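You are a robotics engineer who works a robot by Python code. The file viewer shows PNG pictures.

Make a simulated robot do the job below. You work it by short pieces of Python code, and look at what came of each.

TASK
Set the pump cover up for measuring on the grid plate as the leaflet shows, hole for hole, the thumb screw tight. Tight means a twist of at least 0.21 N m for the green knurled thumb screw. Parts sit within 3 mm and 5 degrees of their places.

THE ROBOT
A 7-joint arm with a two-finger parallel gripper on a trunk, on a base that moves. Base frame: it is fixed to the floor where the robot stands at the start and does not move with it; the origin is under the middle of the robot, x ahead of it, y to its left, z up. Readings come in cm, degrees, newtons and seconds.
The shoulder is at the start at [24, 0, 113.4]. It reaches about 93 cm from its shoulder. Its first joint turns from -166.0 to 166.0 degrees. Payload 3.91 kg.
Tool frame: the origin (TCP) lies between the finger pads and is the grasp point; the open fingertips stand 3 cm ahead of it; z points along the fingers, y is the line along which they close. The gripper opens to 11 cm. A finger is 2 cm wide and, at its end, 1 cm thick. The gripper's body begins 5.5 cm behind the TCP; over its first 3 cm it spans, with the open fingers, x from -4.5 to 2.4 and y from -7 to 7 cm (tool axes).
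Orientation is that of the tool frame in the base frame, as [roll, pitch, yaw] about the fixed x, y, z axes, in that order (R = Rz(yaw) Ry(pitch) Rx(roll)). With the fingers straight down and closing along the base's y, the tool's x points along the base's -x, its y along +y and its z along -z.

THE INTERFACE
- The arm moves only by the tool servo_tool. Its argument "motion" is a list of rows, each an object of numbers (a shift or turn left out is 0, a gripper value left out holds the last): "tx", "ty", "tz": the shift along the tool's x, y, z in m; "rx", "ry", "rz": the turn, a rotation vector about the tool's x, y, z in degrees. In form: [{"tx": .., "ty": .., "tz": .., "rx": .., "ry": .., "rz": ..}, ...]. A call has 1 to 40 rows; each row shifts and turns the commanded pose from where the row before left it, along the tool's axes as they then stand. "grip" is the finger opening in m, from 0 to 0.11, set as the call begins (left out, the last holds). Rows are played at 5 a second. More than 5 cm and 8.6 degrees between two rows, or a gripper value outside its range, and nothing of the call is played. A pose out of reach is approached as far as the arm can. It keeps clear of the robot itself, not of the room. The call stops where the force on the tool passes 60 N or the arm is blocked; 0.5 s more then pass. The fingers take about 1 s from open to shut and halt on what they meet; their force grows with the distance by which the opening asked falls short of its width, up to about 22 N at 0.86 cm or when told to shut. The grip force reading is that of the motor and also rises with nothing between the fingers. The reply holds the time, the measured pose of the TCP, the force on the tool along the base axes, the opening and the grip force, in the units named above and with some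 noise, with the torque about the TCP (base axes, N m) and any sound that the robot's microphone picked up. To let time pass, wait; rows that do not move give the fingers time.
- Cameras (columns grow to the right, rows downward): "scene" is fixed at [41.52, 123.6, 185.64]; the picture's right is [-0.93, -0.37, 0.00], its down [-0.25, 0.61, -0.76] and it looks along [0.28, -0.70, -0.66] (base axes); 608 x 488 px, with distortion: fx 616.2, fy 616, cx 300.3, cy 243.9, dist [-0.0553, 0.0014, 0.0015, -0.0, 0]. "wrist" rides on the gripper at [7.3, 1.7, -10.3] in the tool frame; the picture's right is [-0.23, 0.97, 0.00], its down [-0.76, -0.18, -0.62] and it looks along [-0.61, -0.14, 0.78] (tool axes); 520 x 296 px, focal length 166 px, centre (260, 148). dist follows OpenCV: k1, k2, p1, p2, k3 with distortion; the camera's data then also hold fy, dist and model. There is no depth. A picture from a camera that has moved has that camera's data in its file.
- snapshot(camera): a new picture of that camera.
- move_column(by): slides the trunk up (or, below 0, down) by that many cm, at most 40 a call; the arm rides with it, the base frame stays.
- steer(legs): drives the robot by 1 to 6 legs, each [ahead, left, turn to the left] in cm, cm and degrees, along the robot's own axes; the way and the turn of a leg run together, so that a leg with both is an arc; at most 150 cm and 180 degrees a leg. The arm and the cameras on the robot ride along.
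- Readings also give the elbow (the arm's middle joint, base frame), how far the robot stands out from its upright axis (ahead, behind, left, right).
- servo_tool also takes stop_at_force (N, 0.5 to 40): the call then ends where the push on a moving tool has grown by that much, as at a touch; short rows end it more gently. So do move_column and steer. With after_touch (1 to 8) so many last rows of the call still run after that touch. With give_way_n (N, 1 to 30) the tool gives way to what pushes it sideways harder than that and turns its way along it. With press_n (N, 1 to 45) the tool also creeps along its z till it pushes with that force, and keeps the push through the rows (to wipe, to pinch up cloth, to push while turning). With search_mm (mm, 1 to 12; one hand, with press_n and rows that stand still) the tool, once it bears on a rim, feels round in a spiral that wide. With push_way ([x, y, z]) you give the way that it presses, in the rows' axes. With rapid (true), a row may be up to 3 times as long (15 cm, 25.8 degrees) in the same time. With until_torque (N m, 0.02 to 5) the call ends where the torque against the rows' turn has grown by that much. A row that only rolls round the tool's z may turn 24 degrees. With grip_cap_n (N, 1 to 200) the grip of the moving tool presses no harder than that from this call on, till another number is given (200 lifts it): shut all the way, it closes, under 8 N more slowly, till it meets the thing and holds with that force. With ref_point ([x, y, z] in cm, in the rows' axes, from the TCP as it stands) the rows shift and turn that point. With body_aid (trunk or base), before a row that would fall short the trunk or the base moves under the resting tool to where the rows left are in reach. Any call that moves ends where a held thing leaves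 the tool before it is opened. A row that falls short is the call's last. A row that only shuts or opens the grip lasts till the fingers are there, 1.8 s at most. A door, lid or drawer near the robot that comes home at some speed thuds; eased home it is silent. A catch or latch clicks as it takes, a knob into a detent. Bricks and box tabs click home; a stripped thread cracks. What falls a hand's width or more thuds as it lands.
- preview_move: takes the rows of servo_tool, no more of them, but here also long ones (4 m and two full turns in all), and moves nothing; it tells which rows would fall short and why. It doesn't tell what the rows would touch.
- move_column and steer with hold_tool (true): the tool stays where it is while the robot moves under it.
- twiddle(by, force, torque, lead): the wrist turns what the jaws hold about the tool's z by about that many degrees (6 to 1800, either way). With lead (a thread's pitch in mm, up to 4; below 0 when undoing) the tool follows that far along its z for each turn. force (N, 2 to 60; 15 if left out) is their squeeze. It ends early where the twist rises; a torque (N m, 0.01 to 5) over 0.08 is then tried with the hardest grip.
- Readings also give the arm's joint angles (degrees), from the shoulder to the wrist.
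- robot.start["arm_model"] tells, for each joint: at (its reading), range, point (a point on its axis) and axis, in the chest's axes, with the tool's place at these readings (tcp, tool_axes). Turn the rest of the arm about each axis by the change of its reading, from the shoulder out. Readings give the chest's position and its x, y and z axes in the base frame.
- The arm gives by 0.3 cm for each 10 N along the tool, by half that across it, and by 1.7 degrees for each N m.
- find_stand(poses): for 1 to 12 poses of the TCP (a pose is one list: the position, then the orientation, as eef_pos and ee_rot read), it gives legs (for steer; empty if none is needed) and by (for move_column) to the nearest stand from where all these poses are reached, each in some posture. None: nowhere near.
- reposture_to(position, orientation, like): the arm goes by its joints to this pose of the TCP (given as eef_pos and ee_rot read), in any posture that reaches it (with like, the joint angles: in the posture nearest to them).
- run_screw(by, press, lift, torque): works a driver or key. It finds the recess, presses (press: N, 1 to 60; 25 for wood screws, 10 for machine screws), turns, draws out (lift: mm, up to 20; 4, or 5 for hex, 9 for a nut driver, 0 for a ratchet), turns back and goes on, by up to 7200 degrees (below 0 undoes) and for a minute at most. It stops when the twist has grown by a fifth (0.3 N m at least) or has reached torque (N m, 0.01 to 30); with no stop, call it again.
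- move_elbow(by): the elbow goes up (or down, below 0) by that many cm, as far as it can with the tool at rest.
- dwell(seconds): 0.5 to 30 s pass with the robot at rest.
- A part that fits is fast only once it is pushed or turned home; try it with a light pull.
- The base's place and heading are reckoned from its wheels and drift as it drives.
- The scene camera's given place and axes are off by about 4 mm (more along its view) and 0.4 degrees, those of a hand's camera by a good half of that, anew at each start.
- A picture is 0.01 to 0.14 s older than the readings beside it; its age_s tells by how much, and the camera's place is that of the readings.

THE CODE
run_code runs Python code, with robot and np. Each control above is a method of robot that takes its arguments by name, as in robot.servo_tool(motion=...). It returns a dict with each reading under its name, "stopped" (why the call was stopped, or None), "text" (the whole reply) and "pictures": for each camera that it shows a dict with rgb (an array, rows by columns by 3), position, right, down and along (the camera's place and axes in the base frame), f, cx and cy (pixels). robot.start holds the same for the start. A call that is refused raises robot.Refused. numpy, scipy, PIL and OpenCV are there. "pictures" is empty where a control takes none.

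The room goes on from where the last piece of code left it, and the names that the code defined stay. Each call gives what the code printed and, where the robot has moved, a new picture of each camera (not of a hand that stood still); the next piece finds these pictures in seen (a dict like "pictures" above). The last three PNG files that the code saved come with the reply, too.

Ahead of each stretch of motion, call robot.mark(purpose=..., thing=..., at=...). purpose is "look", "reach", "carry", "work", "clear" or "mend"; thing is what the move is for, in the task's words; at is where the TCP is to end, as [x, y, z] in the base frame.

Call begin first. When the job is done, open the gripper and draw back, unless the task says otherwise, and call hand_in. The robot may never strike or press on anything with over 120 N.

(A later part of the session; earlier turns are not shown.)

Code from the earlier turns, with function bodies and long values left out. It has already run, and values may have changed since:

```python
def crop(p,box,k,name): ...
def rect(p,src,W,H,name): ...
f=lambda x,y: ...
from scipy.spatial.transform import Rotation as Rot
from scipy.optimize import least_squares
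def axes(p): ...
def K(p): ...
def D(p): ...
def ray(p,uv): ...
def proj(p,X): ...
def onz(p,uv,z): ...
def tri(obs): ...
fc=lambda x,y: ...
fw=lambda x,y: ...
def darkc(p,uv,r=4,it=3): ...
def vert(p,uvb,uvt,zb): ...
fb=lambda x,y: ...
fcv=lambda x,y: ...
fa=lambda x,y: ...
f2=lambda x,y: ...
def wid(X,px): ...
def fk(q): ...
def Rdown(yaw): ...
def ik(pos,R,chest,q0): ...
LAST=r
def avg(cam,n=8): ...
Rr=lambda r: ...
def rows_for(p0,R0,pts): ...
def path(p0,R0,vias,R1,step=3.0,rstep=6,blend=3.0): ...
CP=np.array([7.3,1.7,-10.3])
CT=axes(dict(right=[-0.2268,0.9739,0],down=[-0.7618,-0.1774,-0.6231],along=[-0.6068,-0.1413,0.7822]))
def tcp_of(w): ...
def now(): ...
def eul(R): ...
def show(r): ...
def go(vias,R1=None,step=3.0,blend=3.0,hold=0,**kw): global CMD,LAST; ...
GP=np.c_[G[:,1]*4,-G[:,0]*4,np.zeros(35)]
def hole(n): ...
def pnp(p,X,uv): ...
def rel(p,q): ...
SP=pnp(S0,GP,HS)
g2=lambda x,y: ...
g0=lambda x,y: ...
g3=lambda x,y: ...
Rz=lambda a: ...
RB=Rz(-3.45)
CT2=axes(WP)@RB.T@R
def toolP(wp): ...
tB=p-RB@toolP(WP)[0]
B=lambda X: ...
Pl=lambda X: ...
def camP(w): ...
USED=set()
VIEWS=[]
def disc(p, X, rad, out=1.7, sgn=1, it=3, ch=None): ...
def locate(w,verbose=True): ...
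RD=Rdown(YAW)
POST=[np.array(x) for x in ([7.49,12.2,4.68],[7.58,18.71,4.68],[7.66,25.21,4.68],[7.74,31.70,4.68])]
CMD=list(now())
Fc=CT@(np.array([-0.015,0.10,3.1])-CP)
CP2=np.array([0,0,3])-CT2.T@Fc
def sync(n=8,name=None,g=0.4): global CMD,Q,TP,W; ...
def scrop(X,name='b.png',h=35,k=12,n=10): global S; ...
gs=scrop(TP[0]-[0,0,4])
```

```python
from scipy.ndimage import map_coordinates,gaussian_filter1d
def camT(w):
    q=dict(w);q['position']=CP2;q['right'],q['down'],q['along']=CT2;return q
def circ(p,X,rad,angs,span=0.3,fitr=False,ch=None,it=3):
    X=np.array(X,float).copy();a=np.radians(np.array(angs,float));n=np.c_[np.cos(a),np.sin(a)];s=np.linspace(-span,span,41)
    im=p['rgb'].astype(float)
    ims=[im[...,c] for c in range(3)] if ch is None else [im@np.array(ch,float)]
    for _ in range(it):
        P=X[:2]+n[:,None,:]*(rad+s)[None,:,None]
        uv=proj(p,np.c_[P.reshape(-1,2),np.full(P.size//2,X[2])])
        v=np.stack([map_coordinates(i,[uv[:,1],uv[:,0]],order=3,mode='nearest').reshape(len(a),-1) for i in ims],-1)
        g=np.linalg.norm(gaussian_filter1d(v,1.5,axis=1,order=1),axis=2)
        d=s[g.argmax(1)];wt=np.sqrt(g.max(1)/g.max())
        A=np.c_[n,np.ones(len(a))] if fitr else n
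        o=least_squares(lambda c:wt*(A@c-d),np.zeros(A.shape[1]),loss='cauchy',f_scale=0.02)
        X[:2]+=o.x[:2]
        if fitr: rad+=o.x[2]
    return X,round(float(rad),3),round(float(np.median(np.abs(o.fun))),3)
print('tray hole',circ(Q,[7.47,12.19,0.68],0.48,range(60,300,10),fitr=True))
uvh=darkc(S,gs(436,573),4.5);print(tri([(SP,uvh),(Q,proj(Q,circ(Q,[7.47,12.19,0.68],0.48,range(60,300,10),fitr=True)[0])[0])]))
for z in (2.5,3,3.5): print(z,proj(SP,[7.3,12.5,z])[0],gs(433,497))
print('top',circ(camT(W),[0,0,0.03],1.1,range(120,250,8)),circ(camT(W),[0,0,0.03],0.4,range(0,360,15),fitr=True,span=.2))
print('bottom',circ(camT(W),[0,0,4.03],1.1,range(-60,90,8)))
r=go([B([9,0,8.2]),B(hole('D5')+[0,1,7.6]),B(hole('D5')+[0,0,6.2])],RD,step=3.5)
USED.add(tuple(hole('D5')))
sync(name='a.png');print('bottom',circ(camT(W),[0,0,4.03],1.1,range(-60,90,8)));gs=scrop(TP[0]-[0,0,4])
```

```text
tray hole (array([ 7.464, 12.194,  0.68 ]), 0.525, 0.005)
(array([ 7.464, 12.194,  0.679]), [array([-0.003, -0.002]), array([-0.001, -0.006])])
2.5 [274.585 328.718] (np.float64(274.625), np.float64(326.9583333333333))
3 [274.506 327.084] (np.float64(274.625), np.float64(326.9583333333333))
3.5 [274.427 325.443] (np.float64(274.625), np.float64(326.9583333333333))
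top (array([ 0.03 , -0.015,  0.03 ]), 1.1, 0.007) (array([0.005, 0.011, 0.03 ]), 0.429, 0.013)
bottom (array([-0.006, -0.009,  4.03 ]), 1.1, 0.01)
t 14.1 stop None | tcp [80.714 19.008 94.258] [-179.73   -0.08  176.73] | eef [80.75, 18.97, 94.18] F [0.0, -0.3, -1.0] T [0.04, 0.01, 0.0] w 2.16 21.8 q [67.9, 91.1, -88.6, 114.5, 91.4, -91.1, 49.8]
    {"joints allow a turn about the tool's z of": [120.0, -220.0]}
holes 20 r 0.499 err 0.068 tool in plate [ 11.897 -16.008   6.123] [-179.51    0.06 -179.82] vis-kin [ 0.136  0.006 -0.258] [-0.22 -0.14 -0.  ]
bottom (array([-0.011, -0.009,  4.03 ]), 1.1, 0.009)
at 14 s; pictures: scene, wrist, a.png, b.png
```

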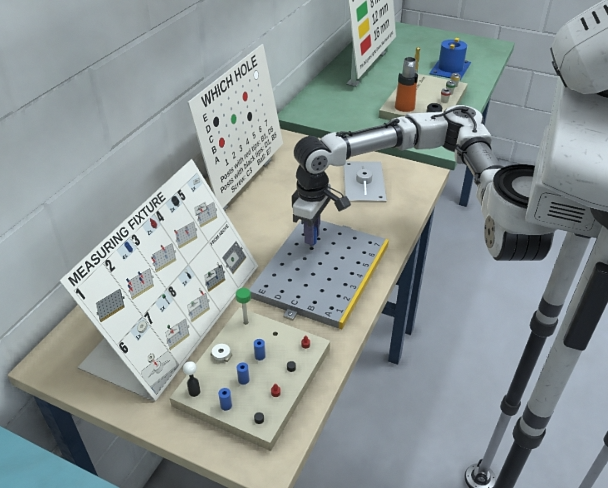

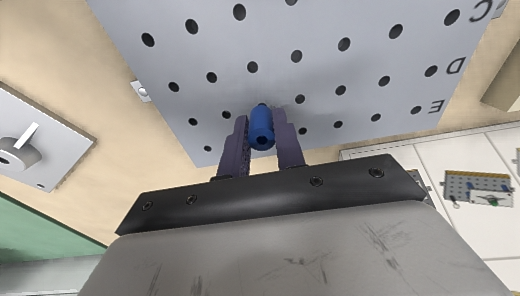

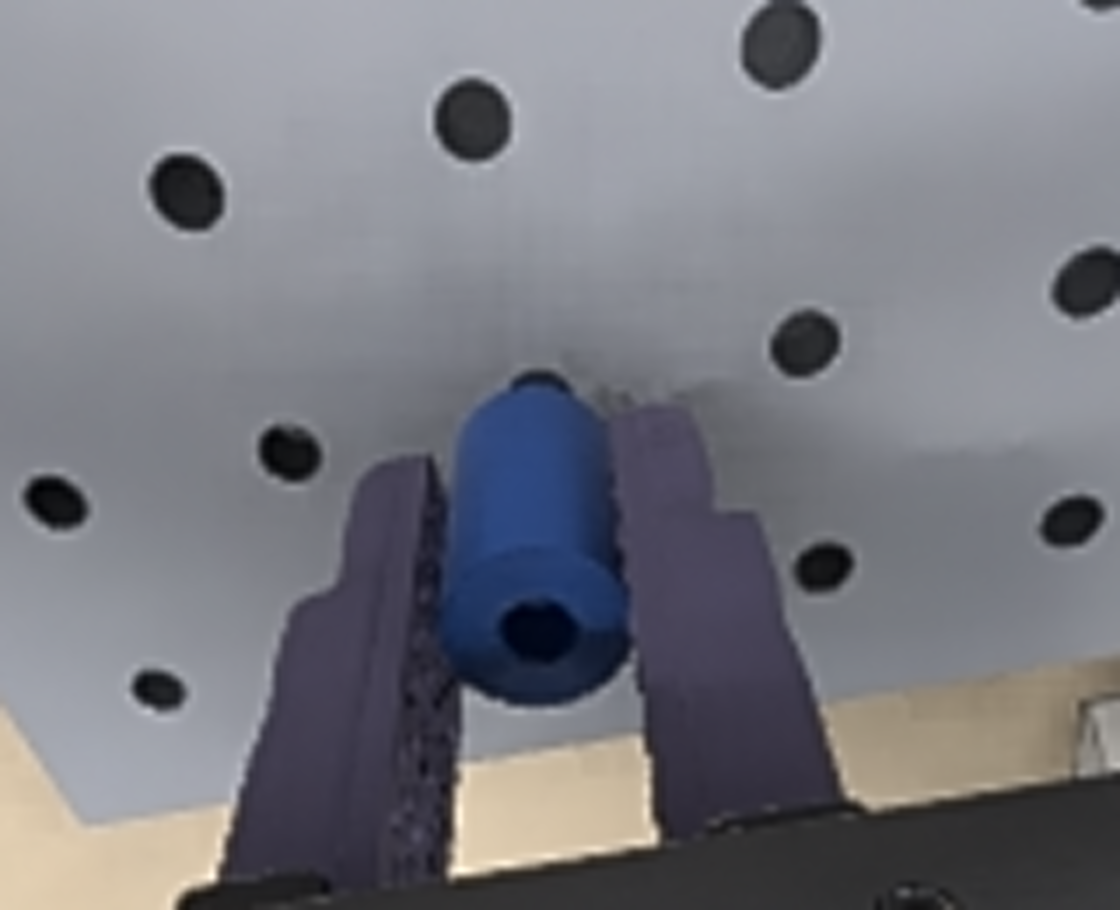

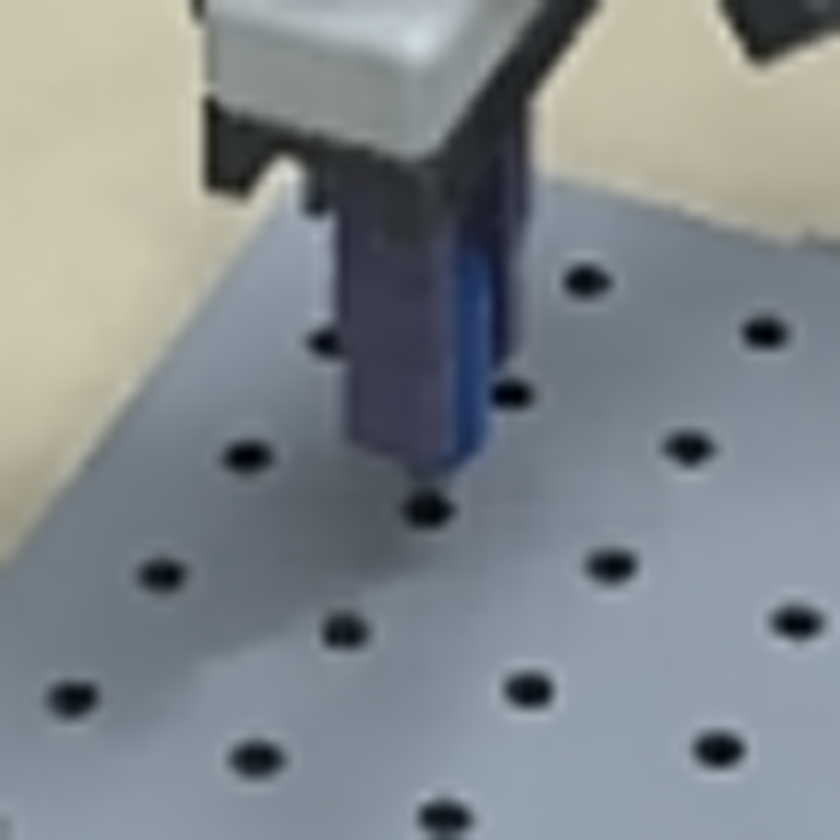

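```python
def insert(target,tip,ztcp,first=0.5,force=6,step=0.3):
    global CMD,LAST
    X=TP[0]+TP[1]@np.array(tip,float);d=np.array(target,float)[:2]-X[:2];print('tip',X,'corr',d)
    a=TP[0]+[d[0],d[1],-first];n=int(np.ceil((a[2]-ztcp)/step))
    pts=[(B(a),CMD[1])]+[(B([a[0],a[1],z]),CMD[1]) for z in np.linspace(a[2],ztcp,n+1)[1:]]
    r=robot.servo_tool(motion=rows_for(CMD[0],CMD[1],pts)+[dict(tx=0.)]*2,stop_at_force=force);LAST=r;show(r)
    return r
r=insert(hole('D5'),[-.01,-.01,5.2],3.9)
sync(name='a.png');print('bottom',circ(camT(W),[0,0,4.03],1.1,range(-60,90,8)));gs=scrop(TP[0]-[0,0,4])
```

```text
tip [ 11.912 -16.063   0.923] corr [0.088 0.063]
t 16.1 stop None | tcp [80.973 19.004 92.088] [-179.86   -0.2   176.73] | eef [81.02, 19.01, 92.1] F [-1.4, 2.6, 0.4] T [0.13, 0.01, -0.01] w 2.16 22.4 q [67.8, 89.3, -90.7, 114.1, 89.2, -89.9, 49.7]
    {'mean force': [-0.84, 2.06, 0.88], "joints allow a turn about the tool's z of": [120.0, -220.0]}
holes 19 r 0.500 err 0.083 tool in plate [ 12.005 -15.978   4.069] [-179.66   -0.03 -179.86] vis-kin [-0.016  0.024 -0.142] [-0.2  -0.17 -0.04]
bottom (array([-0.012, -0.017,  4.03 ]), 1.1, 0.009)
at 16 s; pictures: scene, wrist, a.png, b.png
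```

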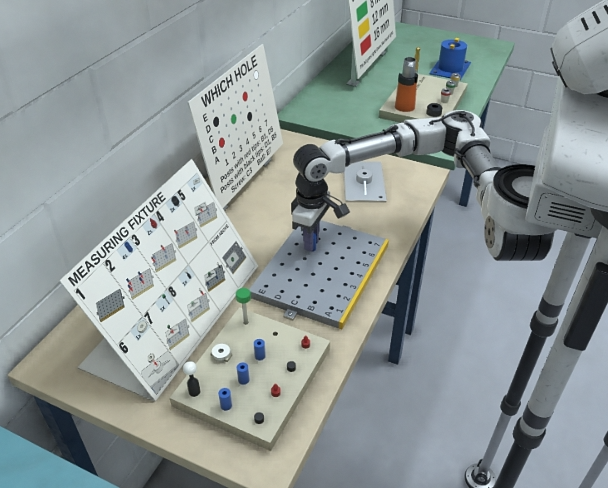

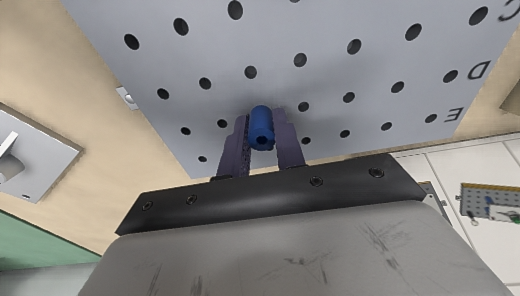

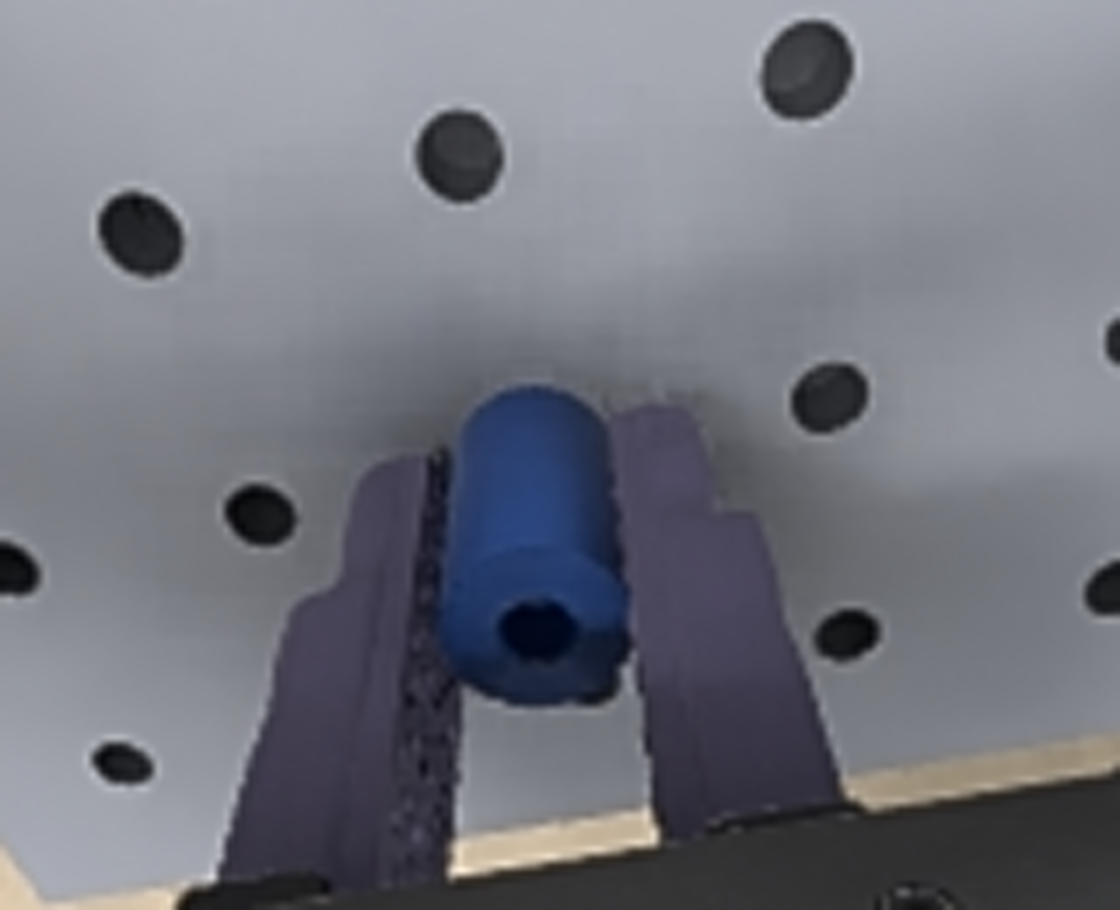

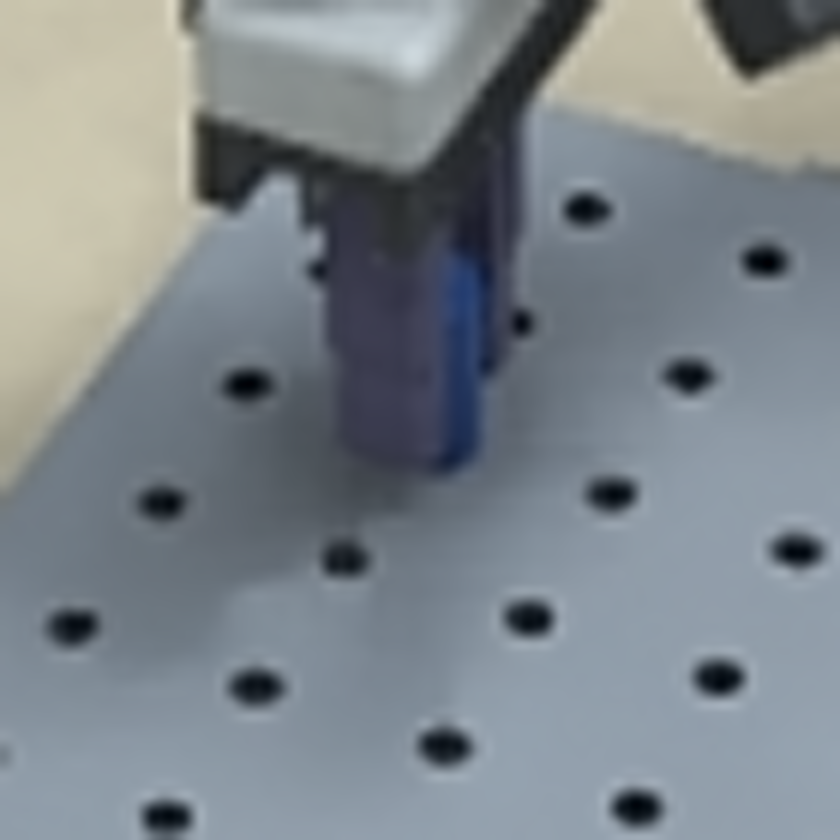

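```python
robot.mark(purpose='work',thing='first blue post',at=B(hole('D5')+[0,0,4.03]).tolist())
r=robot.servo_tool(motion=[dict(tx=0.)]*5,press_n=12);show(r);print(r['text'][-300:])
sync();print('bottom',circ(camT(W),[0,0,4.03],1.1,range(-60,90,8)),circ(camT(W),[0,0,0.03],0.43,range(0,360,15),span=.2))
```

```text
t 17.3 stop None | tcp [81.014 19.134 92.093] [-179.94    0.01  176.8 ] | eef [81.01, 19.01, 92.09] F [-1.7, 2.3, 11.7] T [0.12, 0.06, -0.01] w 2.16 22.1 q [67.8, 89.2, -90.7, 114.1, 89.0, -89.9, 49.6]
    {'mean force': [-1.31, 2.46, 9.68], "joints allow a turn about the tool's z of": [120.0, -220.0]}
oints allow a turn about the tool's z of: [120.0, -220.0]
trunk travel left (down, up): [-64.9, 3.3]
robot x, y, heading: [13.12, 27.65, 0.1]
stands out: [73.3, 34.0, 34.0, 38.7]
chest position: [26.59, 27.27, 113.37]
chest axes: [[1.0, 0.0019, 0.001], [-0.0019, 1.0, -0.0003], [-0.001, 0.0003, 1.0]]
holes 19 r 0.499 err 0.079 tool in plate [ 12.002 -15.987   4.062] [-179.67    0.12 -179.85] vis-kin [-0.051 -0.117 -0.154] [-0.26 -0.11 -0.1 ]
bottom (array([-0.005, -0.007,  4.03 ]), 1.1, 0.008) (array([ 0.002, -0.001,  0.03 ]), 0.43, 0.008)
at 17 s; pictures: scene, wrist
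```

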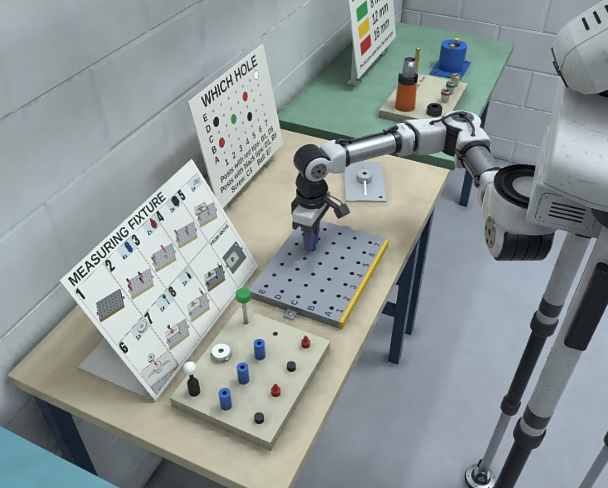

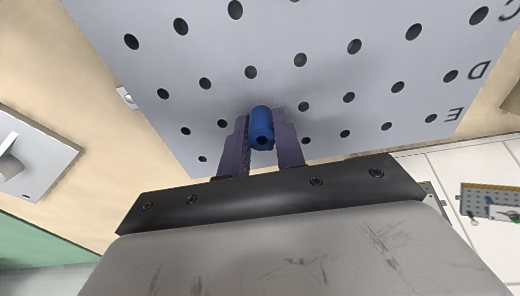

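```python
r=robot.servo_tool(motion=[dict(tz=-0.002),dict(tz=-0.0015),dict(tz=-0.0012)]+[dict(tx=0.)]*3);show(r)
sync();print('bottom',circ(camT(W),[0,0,4.03],1.1,range(-60,90,8)))
```

```text
t 18.6 stop None | tcp [80.87  19.168 92.199] [179.91  -0.15 176.84] | eef [81.02, 18.98, 92.1] F [0.0, 2.5, 0.2] T [0.13, 0.06, 0.02] w 2.16 21.9 q [67.9, 89.1, -90.5, 114.1, 89.2, -90.0, 49.5]
    {'mean force': [-1.06, 3.0, -0.08], "joints allow a turn about the tool's z of": [120.0, -220.0]}
holes 19 r 0.500 err 0.085 tool in plate [ 12.013 -16.003   4.07 ] [-179.86    0.02 -179.87] vis-kin [ 0.106 -0.159 -0.251] [-0.23 -0.16 -0.15]
bottom (array([-0.001, -0.009,  4.03 ]), 1.1, 0.008)
at 19 s; pictures: scene, wrist
```

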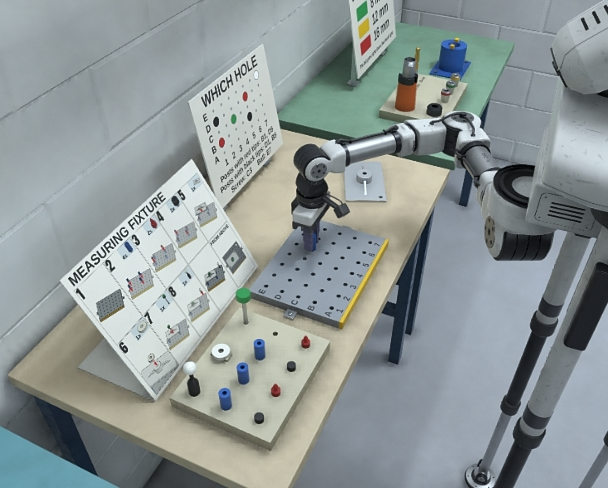

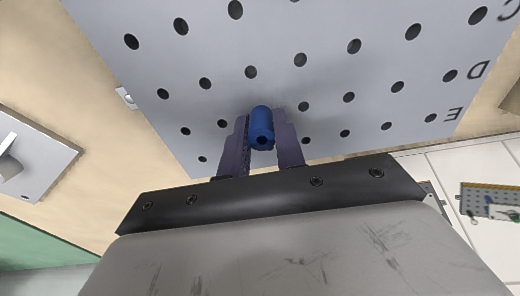

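```python
r=robot.servo_tool(motion=[dict(tz=-0.001,ty=0.0004),dict(tz=-0.001)]+[dict(tx=0.)]*3);show(r)
sync();print('bottom',circ(camT(W),[0,0,4.03],1.1,range(-60,90,8)))
```

```text
t 19.7 stop None | tcp [80.835 19.152 92.26 ] [-179.9    -0.02  176.68] | eef [80.92, 18.99, 92.12] F [-0.3, 1.3, -0.3] T [0.02, -0.01, -0.03] w 2.16 22.3 q [67.9, 89.2, -90.4, 114.2, 89.1, -90.1, 49.7]
    {'mean force': [-0.33, 0.92, -0.73], "joints allow a turn about the tool's z of": [120.0, -220.0]}
holes 19 r 0.498 err 0.074 tool in plate [ 12.007 -15.991   4.148] [-179.72    0.06 -179.87] vis-kin [ 0.134 -0.128 -0.235] [-0.18 -0.08  0.01]
bottom (array([-0.   , -0.008,  4.03 ]), 1.1, 0.011)
at 20 s; pictures: scene, wrist
```

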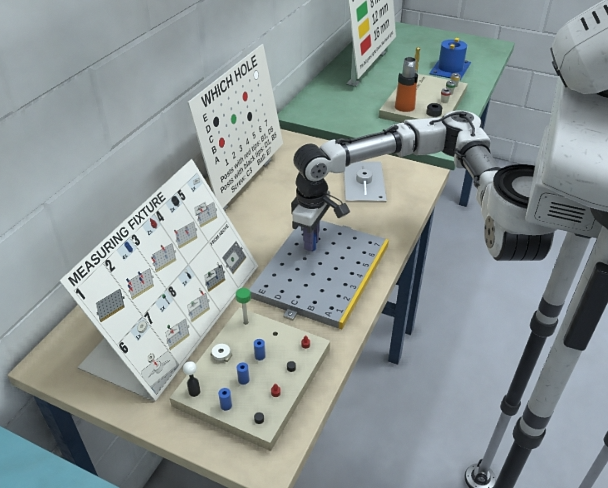

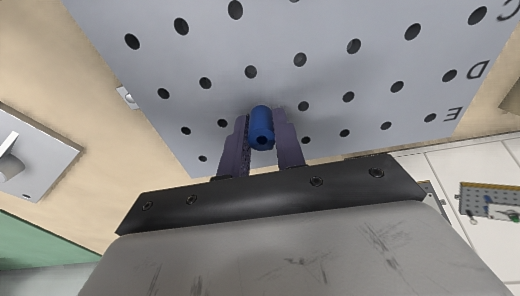

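```python
r=robot.servo_tool(motion=[dict(tz=0.002),dict(tz=0.0015)]+[dict(tx=0.)]*2);show(r)
sync();CMD[0]=CMD[0]-[0,0,0.03*r['mean force'][2]]
def release(w,thing):
    robot.mark(purpose='clear',thing=thing,at=CMD[0].tolist())
    r=robot.servo_tool(motion=[dict(tx=0.)],grip=w);show(r)
release(4.2/100,'first blue post')
G2=np.array([7.56,18.70,4.71])
robot.mark(purpose='reach',thing='second blue post',at=B(G2).tolist())
r=go([B(hole('D5')+[0,0,10.5]),B(G2+[0,0,6.3]),B(G2)],RD,step=3.5,blend=2.8)
sync(name='a.png');print(circ(Q,POST[1],1.1,range(-70,70,8)),circ(Q,POST[1],0.43,range(0,360,15),span=.2),circ(Q,POST[1]-[0,0,4],1.1,range(110,240,8)))
gs=scrop(hole('D5')+[0,0,2])
```

```text
t 20.6 stop None | tcp [80.937 19.051 92.068] [-179.98   -0.02  176.72] | eef [81.0, 19.08, 92.11] F [0.2, 0.2, 4.7] T [0.05, 0.03, -0.03] w 2.16 21.7 q [67.9, 89.0, -90.5, 114.2, 88.9, -90.0, 49.7]
    {'mean force': [-0.53, 0.89, 4.78], "joints allow a turn about the tool's z of": [120.0, -220.0]}
holes 19 r 0.500 err 0.082 tool in plate [ 12.003 -15.988   4.061] [-179.7     0.13 -179.87] vis-kin [ 0.021 -0.031 -0.13 ] [-0.27 -0.15 -0.04]
t 22.0 stop None | tcp [80.939 19.048 92.073] [-179.96   -0.07  176.72] | eef [81.0, 19.09, 92.12] F [-0.2, 0.1, -0.1] T [0.02, -0.04, 0.01] w 4.26 0.0 q [67.9, 89.1, -90.5, 114.3, 89.0, -90.1, 49.7]
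    {'mean force': [-0.02, 0.03, 0.1], "joints allow a turn about the tool's z of": [120.0, -220.0]}
t 25.9 stop None | tcp [78.73  54.017 92.755] [-179.89   -0.22  176.71] | eef [78.77, 53.94, 92.52] F [0.8, 0.3, 0.0] T [0.0, 0.02, -0.04] w 4.26 0.0 q [19.9, 91.8, -91.6, 104.3, 91.4, -88.1, 87.7]
    {"joints allow a turn about the tool's z of": [80.0, -260.0]}
holes 16 r 0.480 err 0.046 tool in plate [ 7.749 18.761  4.701] [-179.74   -0.03 -179.78] vis-kin [ 0.075 -0.051 -0.177] [-0.15 -0.19  0.06]
(array([ 7.512, 18.713,  4.68 ]), 1.1, 0.003) (array([ 7.534, 18.712,  4.68 ]), 0.43, 0.019) (array([ 7.559, 18.708,  0.68 ]), 1.1, 0.013)
at 26 s; pictures: scene, wrist, a.png, b.png
```

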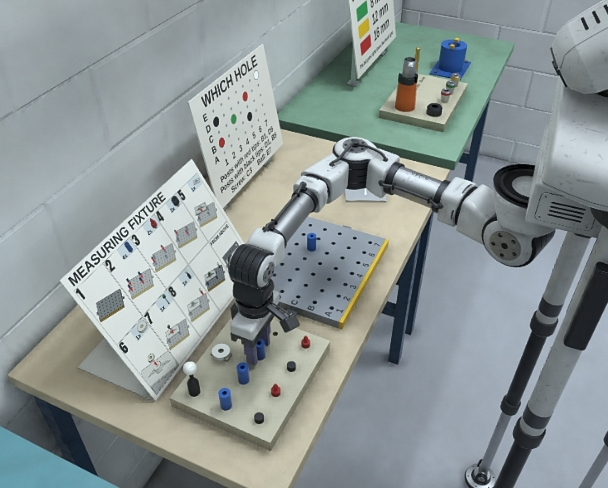

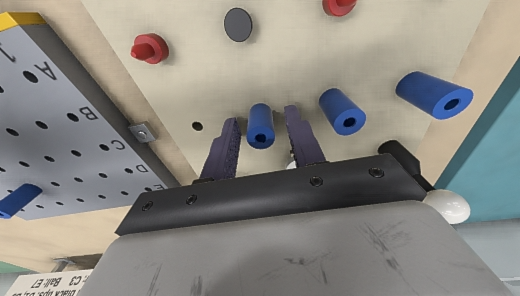

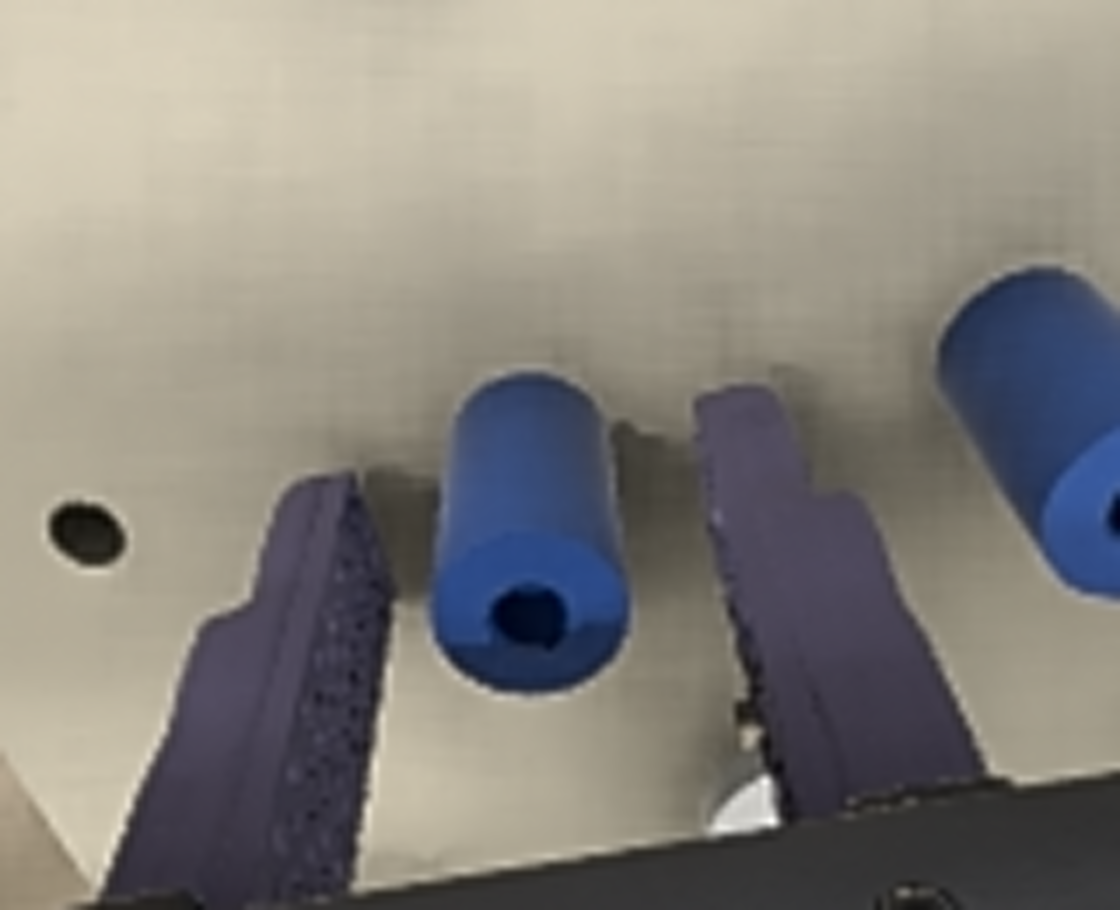

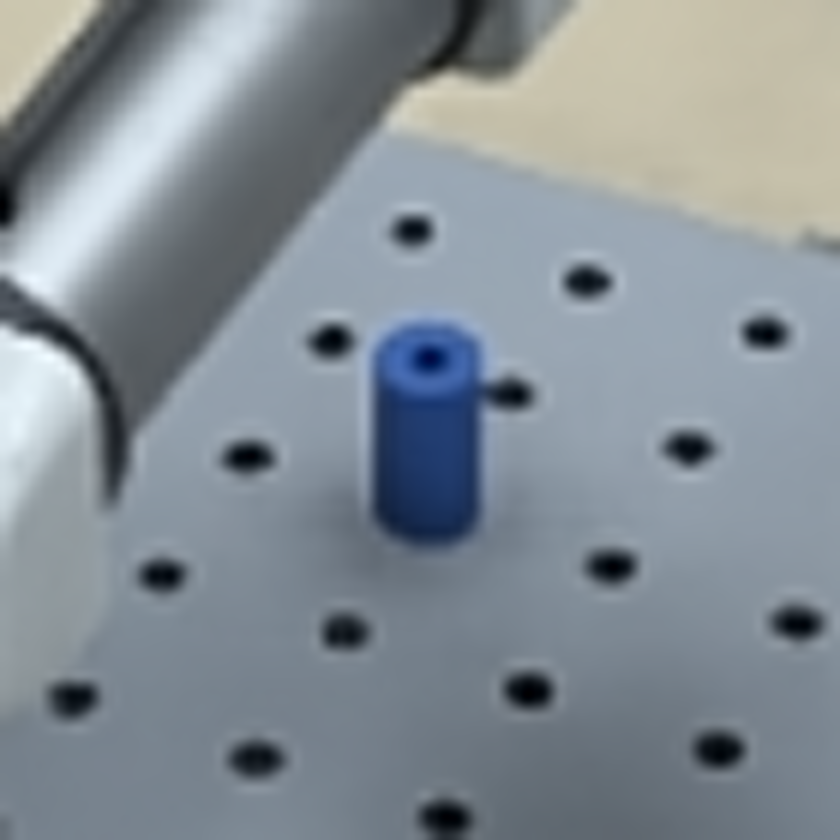

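```python
print('D5 top',darkc(S,gs(431,358),3),proj(SP,hole('D5')+[0,0,4]))
tB=tB-RB@np.array([0.09,-0.03,-0.19]);CMD[0]=B(TP[0])
def grasp(X,R1=None,**kw):
    r=go(B(X),R1,hold=4,grip=0.0,**kw);sync(g=0);return r
r=grasp([7.55,18.71,4.71])
assert 2.0<r['grip_width']<2.3
zb=TP[0][2]-0.68
def carry(name,thing,zfin,zhover,zup,lift=None,R1=None,step=3.5):
    robot.mark(purpose='carry',thing=thing,at=B(hole(name)+[0,0,zfin]).tolist())
    global CMD,LAST
    p0=Pl(CMD[0]);R1=RD if R1 is None else R1
    lift=lift or [0.4,1.0,1.9]
    pts=[(B(p0+[0,0,z]),CMD[1]) for z in lift]
    pts+=path(pts[-1][0],CMD[1],[B([p0[0],p0[1],zup]),B(hole(name)+[0,0,zup]),B(hole(name)+[0,0,zhover])],R1,step=step)
    r=robot.servo_tool(motion=rows_for(CMD[0],CMD[1],pts));LAST=r;show(r)
    CMD=[pts[-1][0],R1];USED.add(tuple(hole(name)));return r
r=carry('B5','second blue post',zb,zb+2.1,9.5)
sync(name='a.png');hb=circ(camT(W),[0,0,zb],1.1,range(-60,90,8));ht=circ(camT(W),[0,0,zb-4],1.1,range(120,250,8));print(zb,hb,ht)
```

```text
D5 top [311.347 235.471] [[311.329 235.421]]
t 27.0 stop None | tcp [78.503 53.945 92.787] [-179.94   -0.04  176.73] | eef [78.38, 54.03, 92.75] F [0.3, -0.3, -0.2] T [-0.01, 0.02, -0.02] w 2.14 21.8 q [20.0, 91.8, -91.6, 104.8, 91.4, -88.1, 88.2]
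    {'mean force': [0.07, 0.04, 0.37], "joints allow a turn about the tool's z of": [80.0, -260.0]}
holes 17 r 0.482 err 0.052 tool in plate [ 7.481 18.747  4.704] [-179.74   -0.01 -179.84] vis-kin [-0.061  0.05  -0.015] [-0.2  -0.03 -0.02]
t 31.1 stop None | tcp [72.754 19.537 94.046] [179.99  -0.03 176.16] | eef [72.77, 19.48, 93.98] F [-0.2, 0.0, -0.5] T [-0.02, -0.07, -0.01] w 2.14 22.3 q [77.5, 90.5, -88.1, 129.7, 91.6, -91.0, 56.2]
    {"joints allow a turn about the tool's z of": [110.0, -220.0]}
holes 20 r 0.496 err 0.053 tool in plate [  3.891 -16.087   5.985] [-179.9     0.29  179.59] vis-kin [ 0.016 -0.092  0.007] [-0.12 -0.32 -0.02]
4.024340971639928 (array([-0.026,  0.016,  4.024]), 1.1, 0.01) (array([ 0.004, -0.015,  0.024]), 1.1, 0.001)
at 31 s; pictures: scene, wrist, a.png
```

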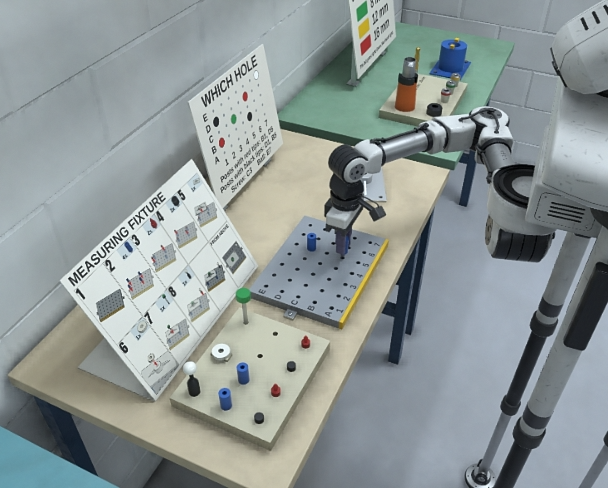

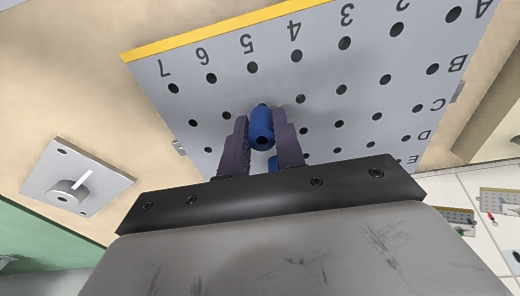

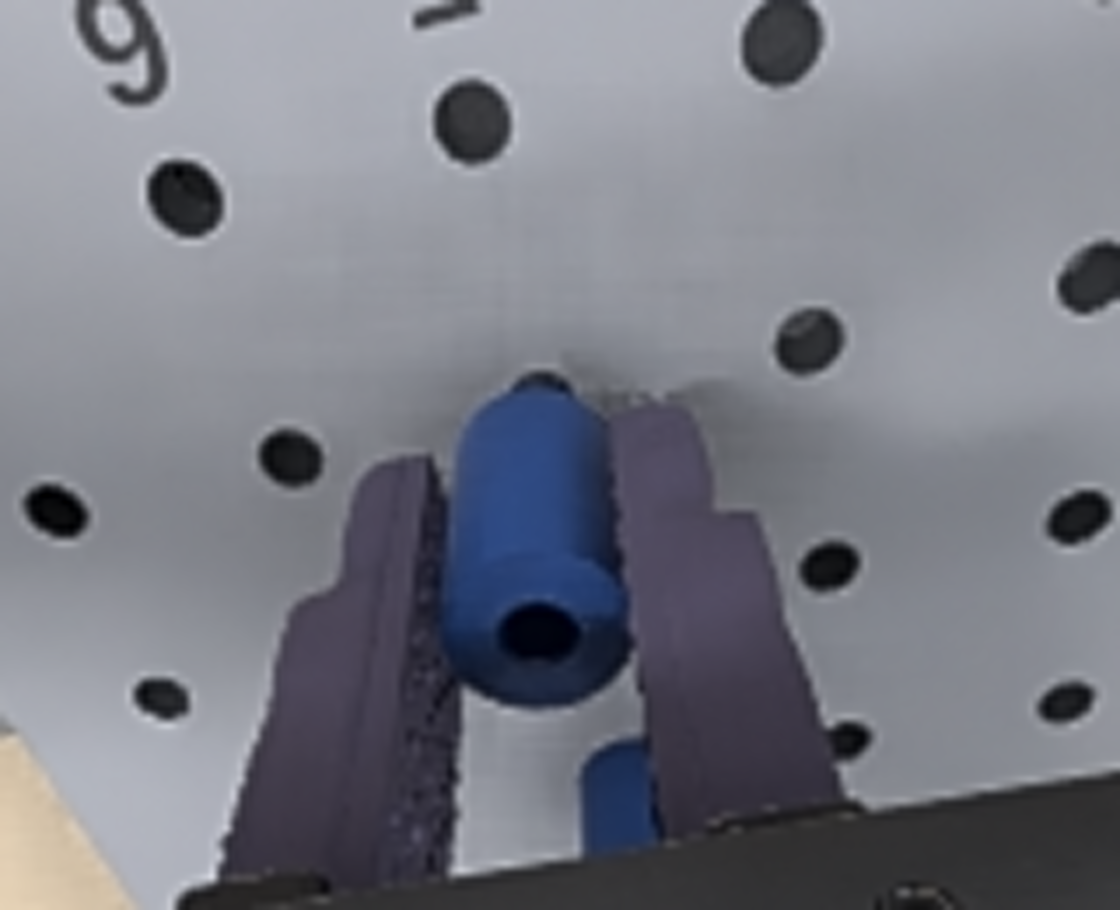

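```python
WC1,QC1=W,Q
r=insert(hole('B5'),[-.03,0,zb+1.2],zb-0.28,force=10)
sync();print(circ(camT(W),[0,0,zb],1.1,range(-60,90,8)))
```

```text
tip [  3.947 -16.096   0.761] corr [0.053 0.096]
t 33.0 stop None | tcp [72.847 19.624 92.105] [179.91   0.14 176.2 ] | eef [72.87, 19.58, 92.11] F [0.4, -0.8, 7.0] T [-0.02, 0.05, -0.01] w 2.14 22.1 q [77.2, 88.9, -90.6, 129.7, 88.8, -90.2, 56.4]
    {'mean force': [-0.03, -0.37, 7.41], "joints allow a turn about the tool's z of": [110.0, -220.0]}
holes 17 r 0.496 err 0.073 tool in plate [  3.919 -15.957   4.067] [-179.82    0.28  179.6 ] vis-kin [-0.043 -0.054  0.029] [-0.27 -0.14 -0.05]
(array([-0.049, -0.015,  4.024]), 1.1, 0.008)
at 33 s; pictures: scene, wrist
```

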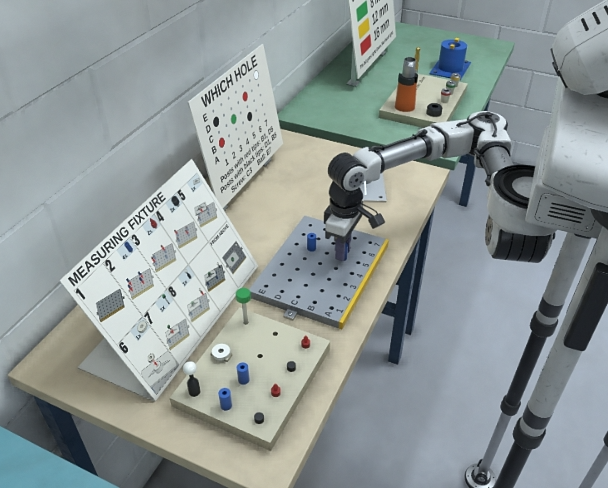

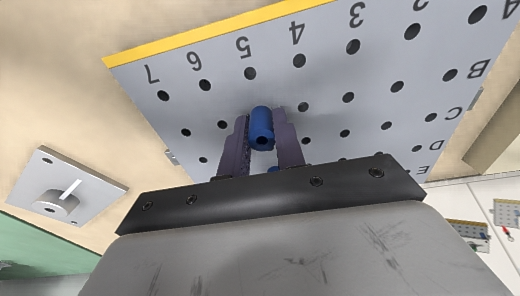

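```python
WC2,QC2=W,Q
ws=[]
for p,R,Xs,uv in VIEWS:
    Rp=toolP(pnp(W,Xs,uv))[1];ws.append(Rot.from_matrix(Rp.T@RB.T@R).as_rotvec())
print(np.degrees(np.mean(ws,0)),np.degrees(np.std(ws,0)))
CT2=CT2@Rot.from_rotvec(np.mean(ws,0)).as_matrix();CP2=np.array([0,0,3])-CT2.T@Fc
ds=[p-RB@toolP(pnp(W,Xs,uv))[0] for p,R,Xs,uv in VIEWS];tB=np.mean(ds,0);print(tB,np.std(ds,0))
EXTRA=[np.array([7.464,12.194,0.68])]
def camfrom(w,pp,Rp):
    q=dict(w);q['position']=pp+Rp@CP2;q['right'],q['down'],q['along']=CT2@Rp.T;return q
def locate(w,verbose=True):
    p,R=tcp_of(w);p0,R0=Pl(p),RB.T@R;q=camfrom(w,p0,R0)
    mk=lambda x:camfrom(w,p0+x[:3],Rot.from_rotvec(x[3:],degrees=True).as_matrix()@R0)
    for it in range(2):
        Xs=[];uv=[]
        for X in list(GP)+EXTRA:
            if tuple(X) in USED or (X-q['position'])@q['along']<2: continue
            o=disc(q,X,0.44,out=2.2 if it==0 else 1.9)
            if o and o[2]>40 and o[3]<0.12*o[2] and 0.36<o[1]<0.6 and np.linalg.norm(o[0]-X)<(0.6 if it==0 else 0.12):
                Xs.append(X);uv.append(proj(q,o[0])[0])
        if not Xs: print('no holes; tool',p0);return camfrom(w,p0,R0)
        Xs=np.array(Xs);uv=np.array(uv)
        s=least_squares(lambda x:np.r_[(proj(mk(x),Xs)-uv).ravel()/0.1,x[:3]/0.1,x[3:]/0.1],np.zeros(6),loss='soft_l1',f_scale=2)
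        q=mk(s.x)
    pp,Rp=toolP(q)
    if verbose: print('holes',len(Xs),'err %.3f'%(proj(q,Xs)-uv).std(),'tool in plate',pp,eul(Rp).round(2),'vis-kin',s.x.round(2))
    return q
release(0.042,'second blue post');sync()
G3=np.array([7.64,25.20,4.71])
robot.mark(purpose='reach',thing='third blue post',at=B(G3).tolist())
r=go([B(hole('B5')+[0,0,10.5]),B(G3+[0,0,6.3]),B(G3)],RD,step=3.5,blend=2.8)
sync(name='a.png');print(circ(Q,POST[2],1.1,range(-70,70,8)),circ(Q,POST[2],0.43,range(0,360,15),span=.2),circ(Q,POST[2]-[0,0,4],1.1,range(110,240,8)))
print('hole2',circ(Q,[7.55,18.7,0.68],0.52,range(0,360,15),fitr=True))
```

```text
[-0.161  0.111 -0.03 ] [0.081 0.081 0.063]
[69.855 35.754 88.064] [0.07  0.071 0.046]
t 34.2 stop None | tcp [72.851 19.62  92.109] [179.88   0.1  176.2 ] | eef [72.87, 19.57, 92.12] F [0.1, 0.4, -0.4] T [0.03, 0.0, -0.04] w 4.27 0.0 q [77.2, 88.9, -90.5, 129.7, 88.9, -90.2, 56.3]
    {'mean force': [0.0, -0.05, 0.06], "joints allow a turn about the tool's z of": [110.0, -220.0]}
holes 14 err 0.065 tool in plate [  3.928 -15.972   4.069] [179.97   0.08 179.62] vis-kin [-0.03 -0.05  0.02 -0.09  0.02 -0.03]
t 38.7 stop None | tcp [78.838 60.558 92.61 ] [179.89  -0.29 176.4 ] | eef [79.01, 60.41, 92.59] F [0.1, -0.5, 0.3] T [-0.02, 0.01, 0.02] w 4.27 0.1 q [9.8, 93.2, -93.0, 95.5, 93.1, -86.7, 89.2]
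    {"joints allow a turn about the tool's z of": [80.0, -260.0]}
holes 14 err 0.062 tool in plate [ 7.558 25.24   4.583] [179.88  -0.27 179.92] vis-kin [ 0.08 -0.06  0.04  0.02 -0.02  0.07]
(array([ 7.649, 25.204,  4.68 ]), 1.1, 0.01) (array([ 7.654, 25.185,  4.68 ]), 0.43, 0.015) (array([ 7.677, 25.195,  0.68 ]), 1.1, 0.011)
hole2 (array([ 7.569, 18.701,  0.68 ]), 0.528, 0.012)
at 39 s; pictures: scene, wrist, a.png
```

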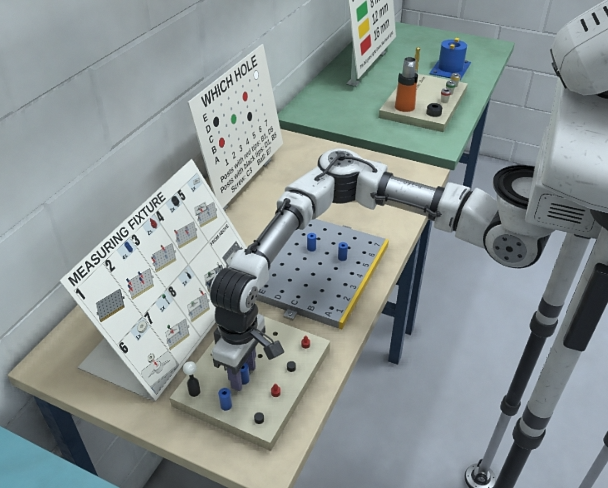

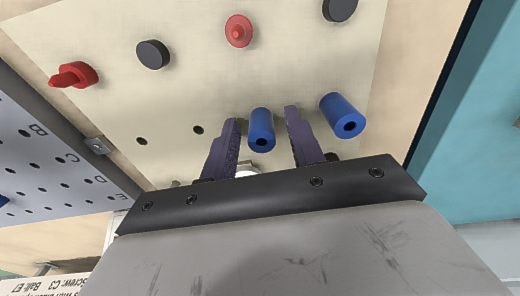

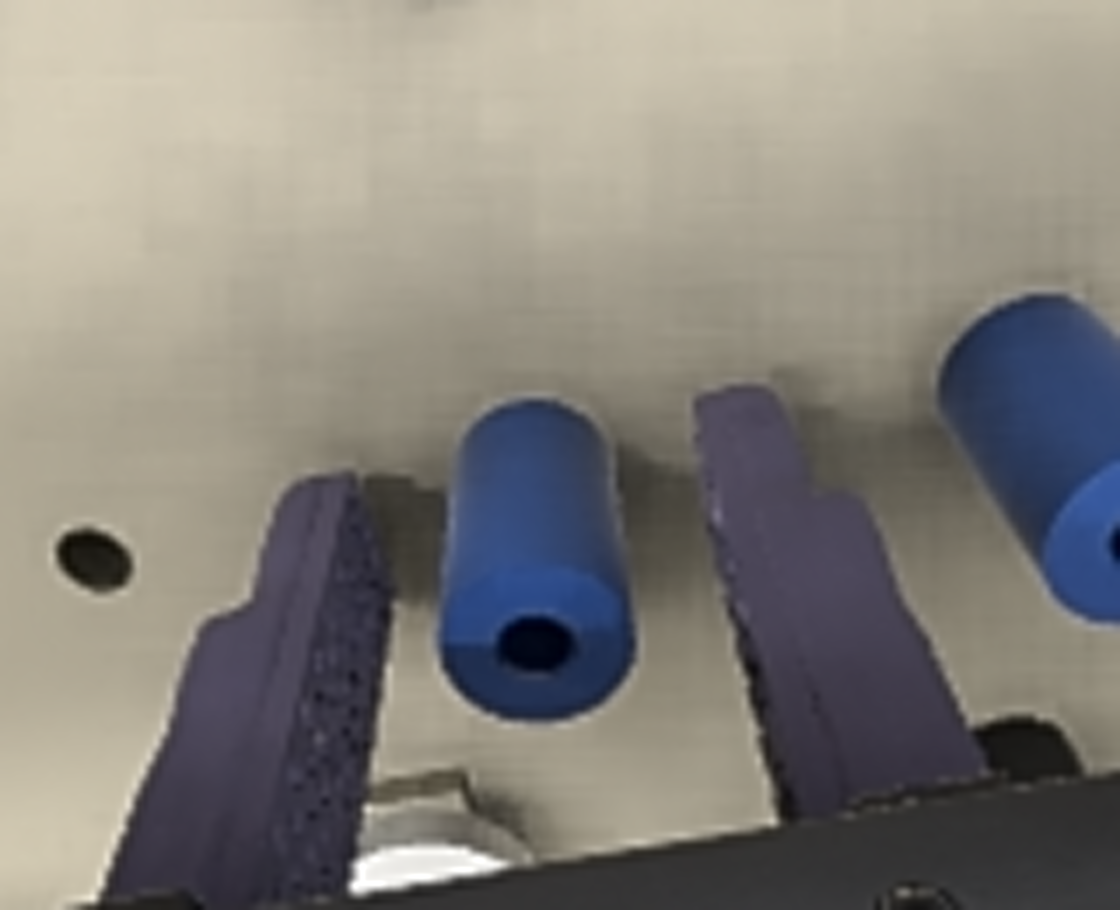

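```python
EXTRA.append(np.array([7.56,18.70,0.68]))
def carry(name,thing,zfin,zhover,zup,lift=None,R1=None,step=3.5,via=[],off=(0,0)):
    global CMD,LAST
    h=hole(name)+[off[0],off[1],0]
    robot.mark(purpose='carry',thing=thing,at=B(h+[0,0,zfin]).tolist())
    p0=Pl(CMD[0]);R1=RD if R1 is None else R1
    lift=lift or [0.4,1.0,1.9]
    pts=[(B(p0+[0,0,z]),CMD[1]) for z in lift]
    pts+=path(pts[-1][0],CMD[1],[B([p0[0],p0[1],zup])]+[B([v[0],v[1],zup]) for v in via]+[B(h+[0,0,zup]),B(h+[0,0,zhover])],R1,step=step,blend=5)
    r=robot.servo_tool(motion=rows_for(CMD[0],CMD[1],pts));LAST=r;show(r)
    CMD=[pts[-1][0],R1];USED.add(tuple(hole(name)));return r
r=grasp([7.65,25.20,4.68])
assert 2.0<r['grip_width']<2.3
zb=TP[0][2]-0.68
r=carry('D1','third blue post',zb,zb+2.1,9.0,via=[(8.3,8)])
sync(name='a.png');hb=circ(camT(W),[0,0,zb],1.1,range(-60,90,8));ht=circ(camT(W),[0,0,zb-4],1.1,range(120,250,8));print(zb,hb,ht)
```

```text
t 39.7 stop None | tcp [79.017 60.398 92.722] [179.86  -0.19 176.68] | eef [78.92, 60.36, 92.61] F [0.4, 0.7, -0.7] T [-0.04, 0.02, -0.03] w 2.15 22.4 q [9.9, 93.2, -92.8, 95.6, 93.1, -86.8, 88.9]
    {'mean force': [0.06, -0.21, 0.05], "joints allow a turn about the tool's z of": [80.0, -260.0]}
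holes 15 err 0.067 tool in plate [ 7.599 25.163  4.743] [ 179.84   -0.23 -179.87] vis-kin [-0.06  0.01  0.08  0.01  0.04  0.  ]
t 43.0 stop None | tcp [82.002 35.047 94.095] [179.88  -0.33 176.7 ] | eef [82.0, 35.04, 94.17] F [0.6, -0.1, -0.3] T [0.03, 0.03, 0.02] w 2.15 21.8 q [46.8, 92.8, -90.0, 112.2, 92.8, -88.9, 68.9]
    {"joints allow a turn about the tool's z of": [100.0, -240.0]}
holes 20 err 0.077 tool in plate [12.14   0.03   6.074] [ 179.77   -0.3  -179.86] vis-kin [-0.03  0.    0.04  0.11 -0.03 -0.01]
4.062600223600141 (array([-0.088, -0.006,  4.063]), 1.1, 0.008) (array([-0.039, -0.011,  0.063]), 1.1, 0.012)
at 43 s; pictures: scene, wrist, a.png
```

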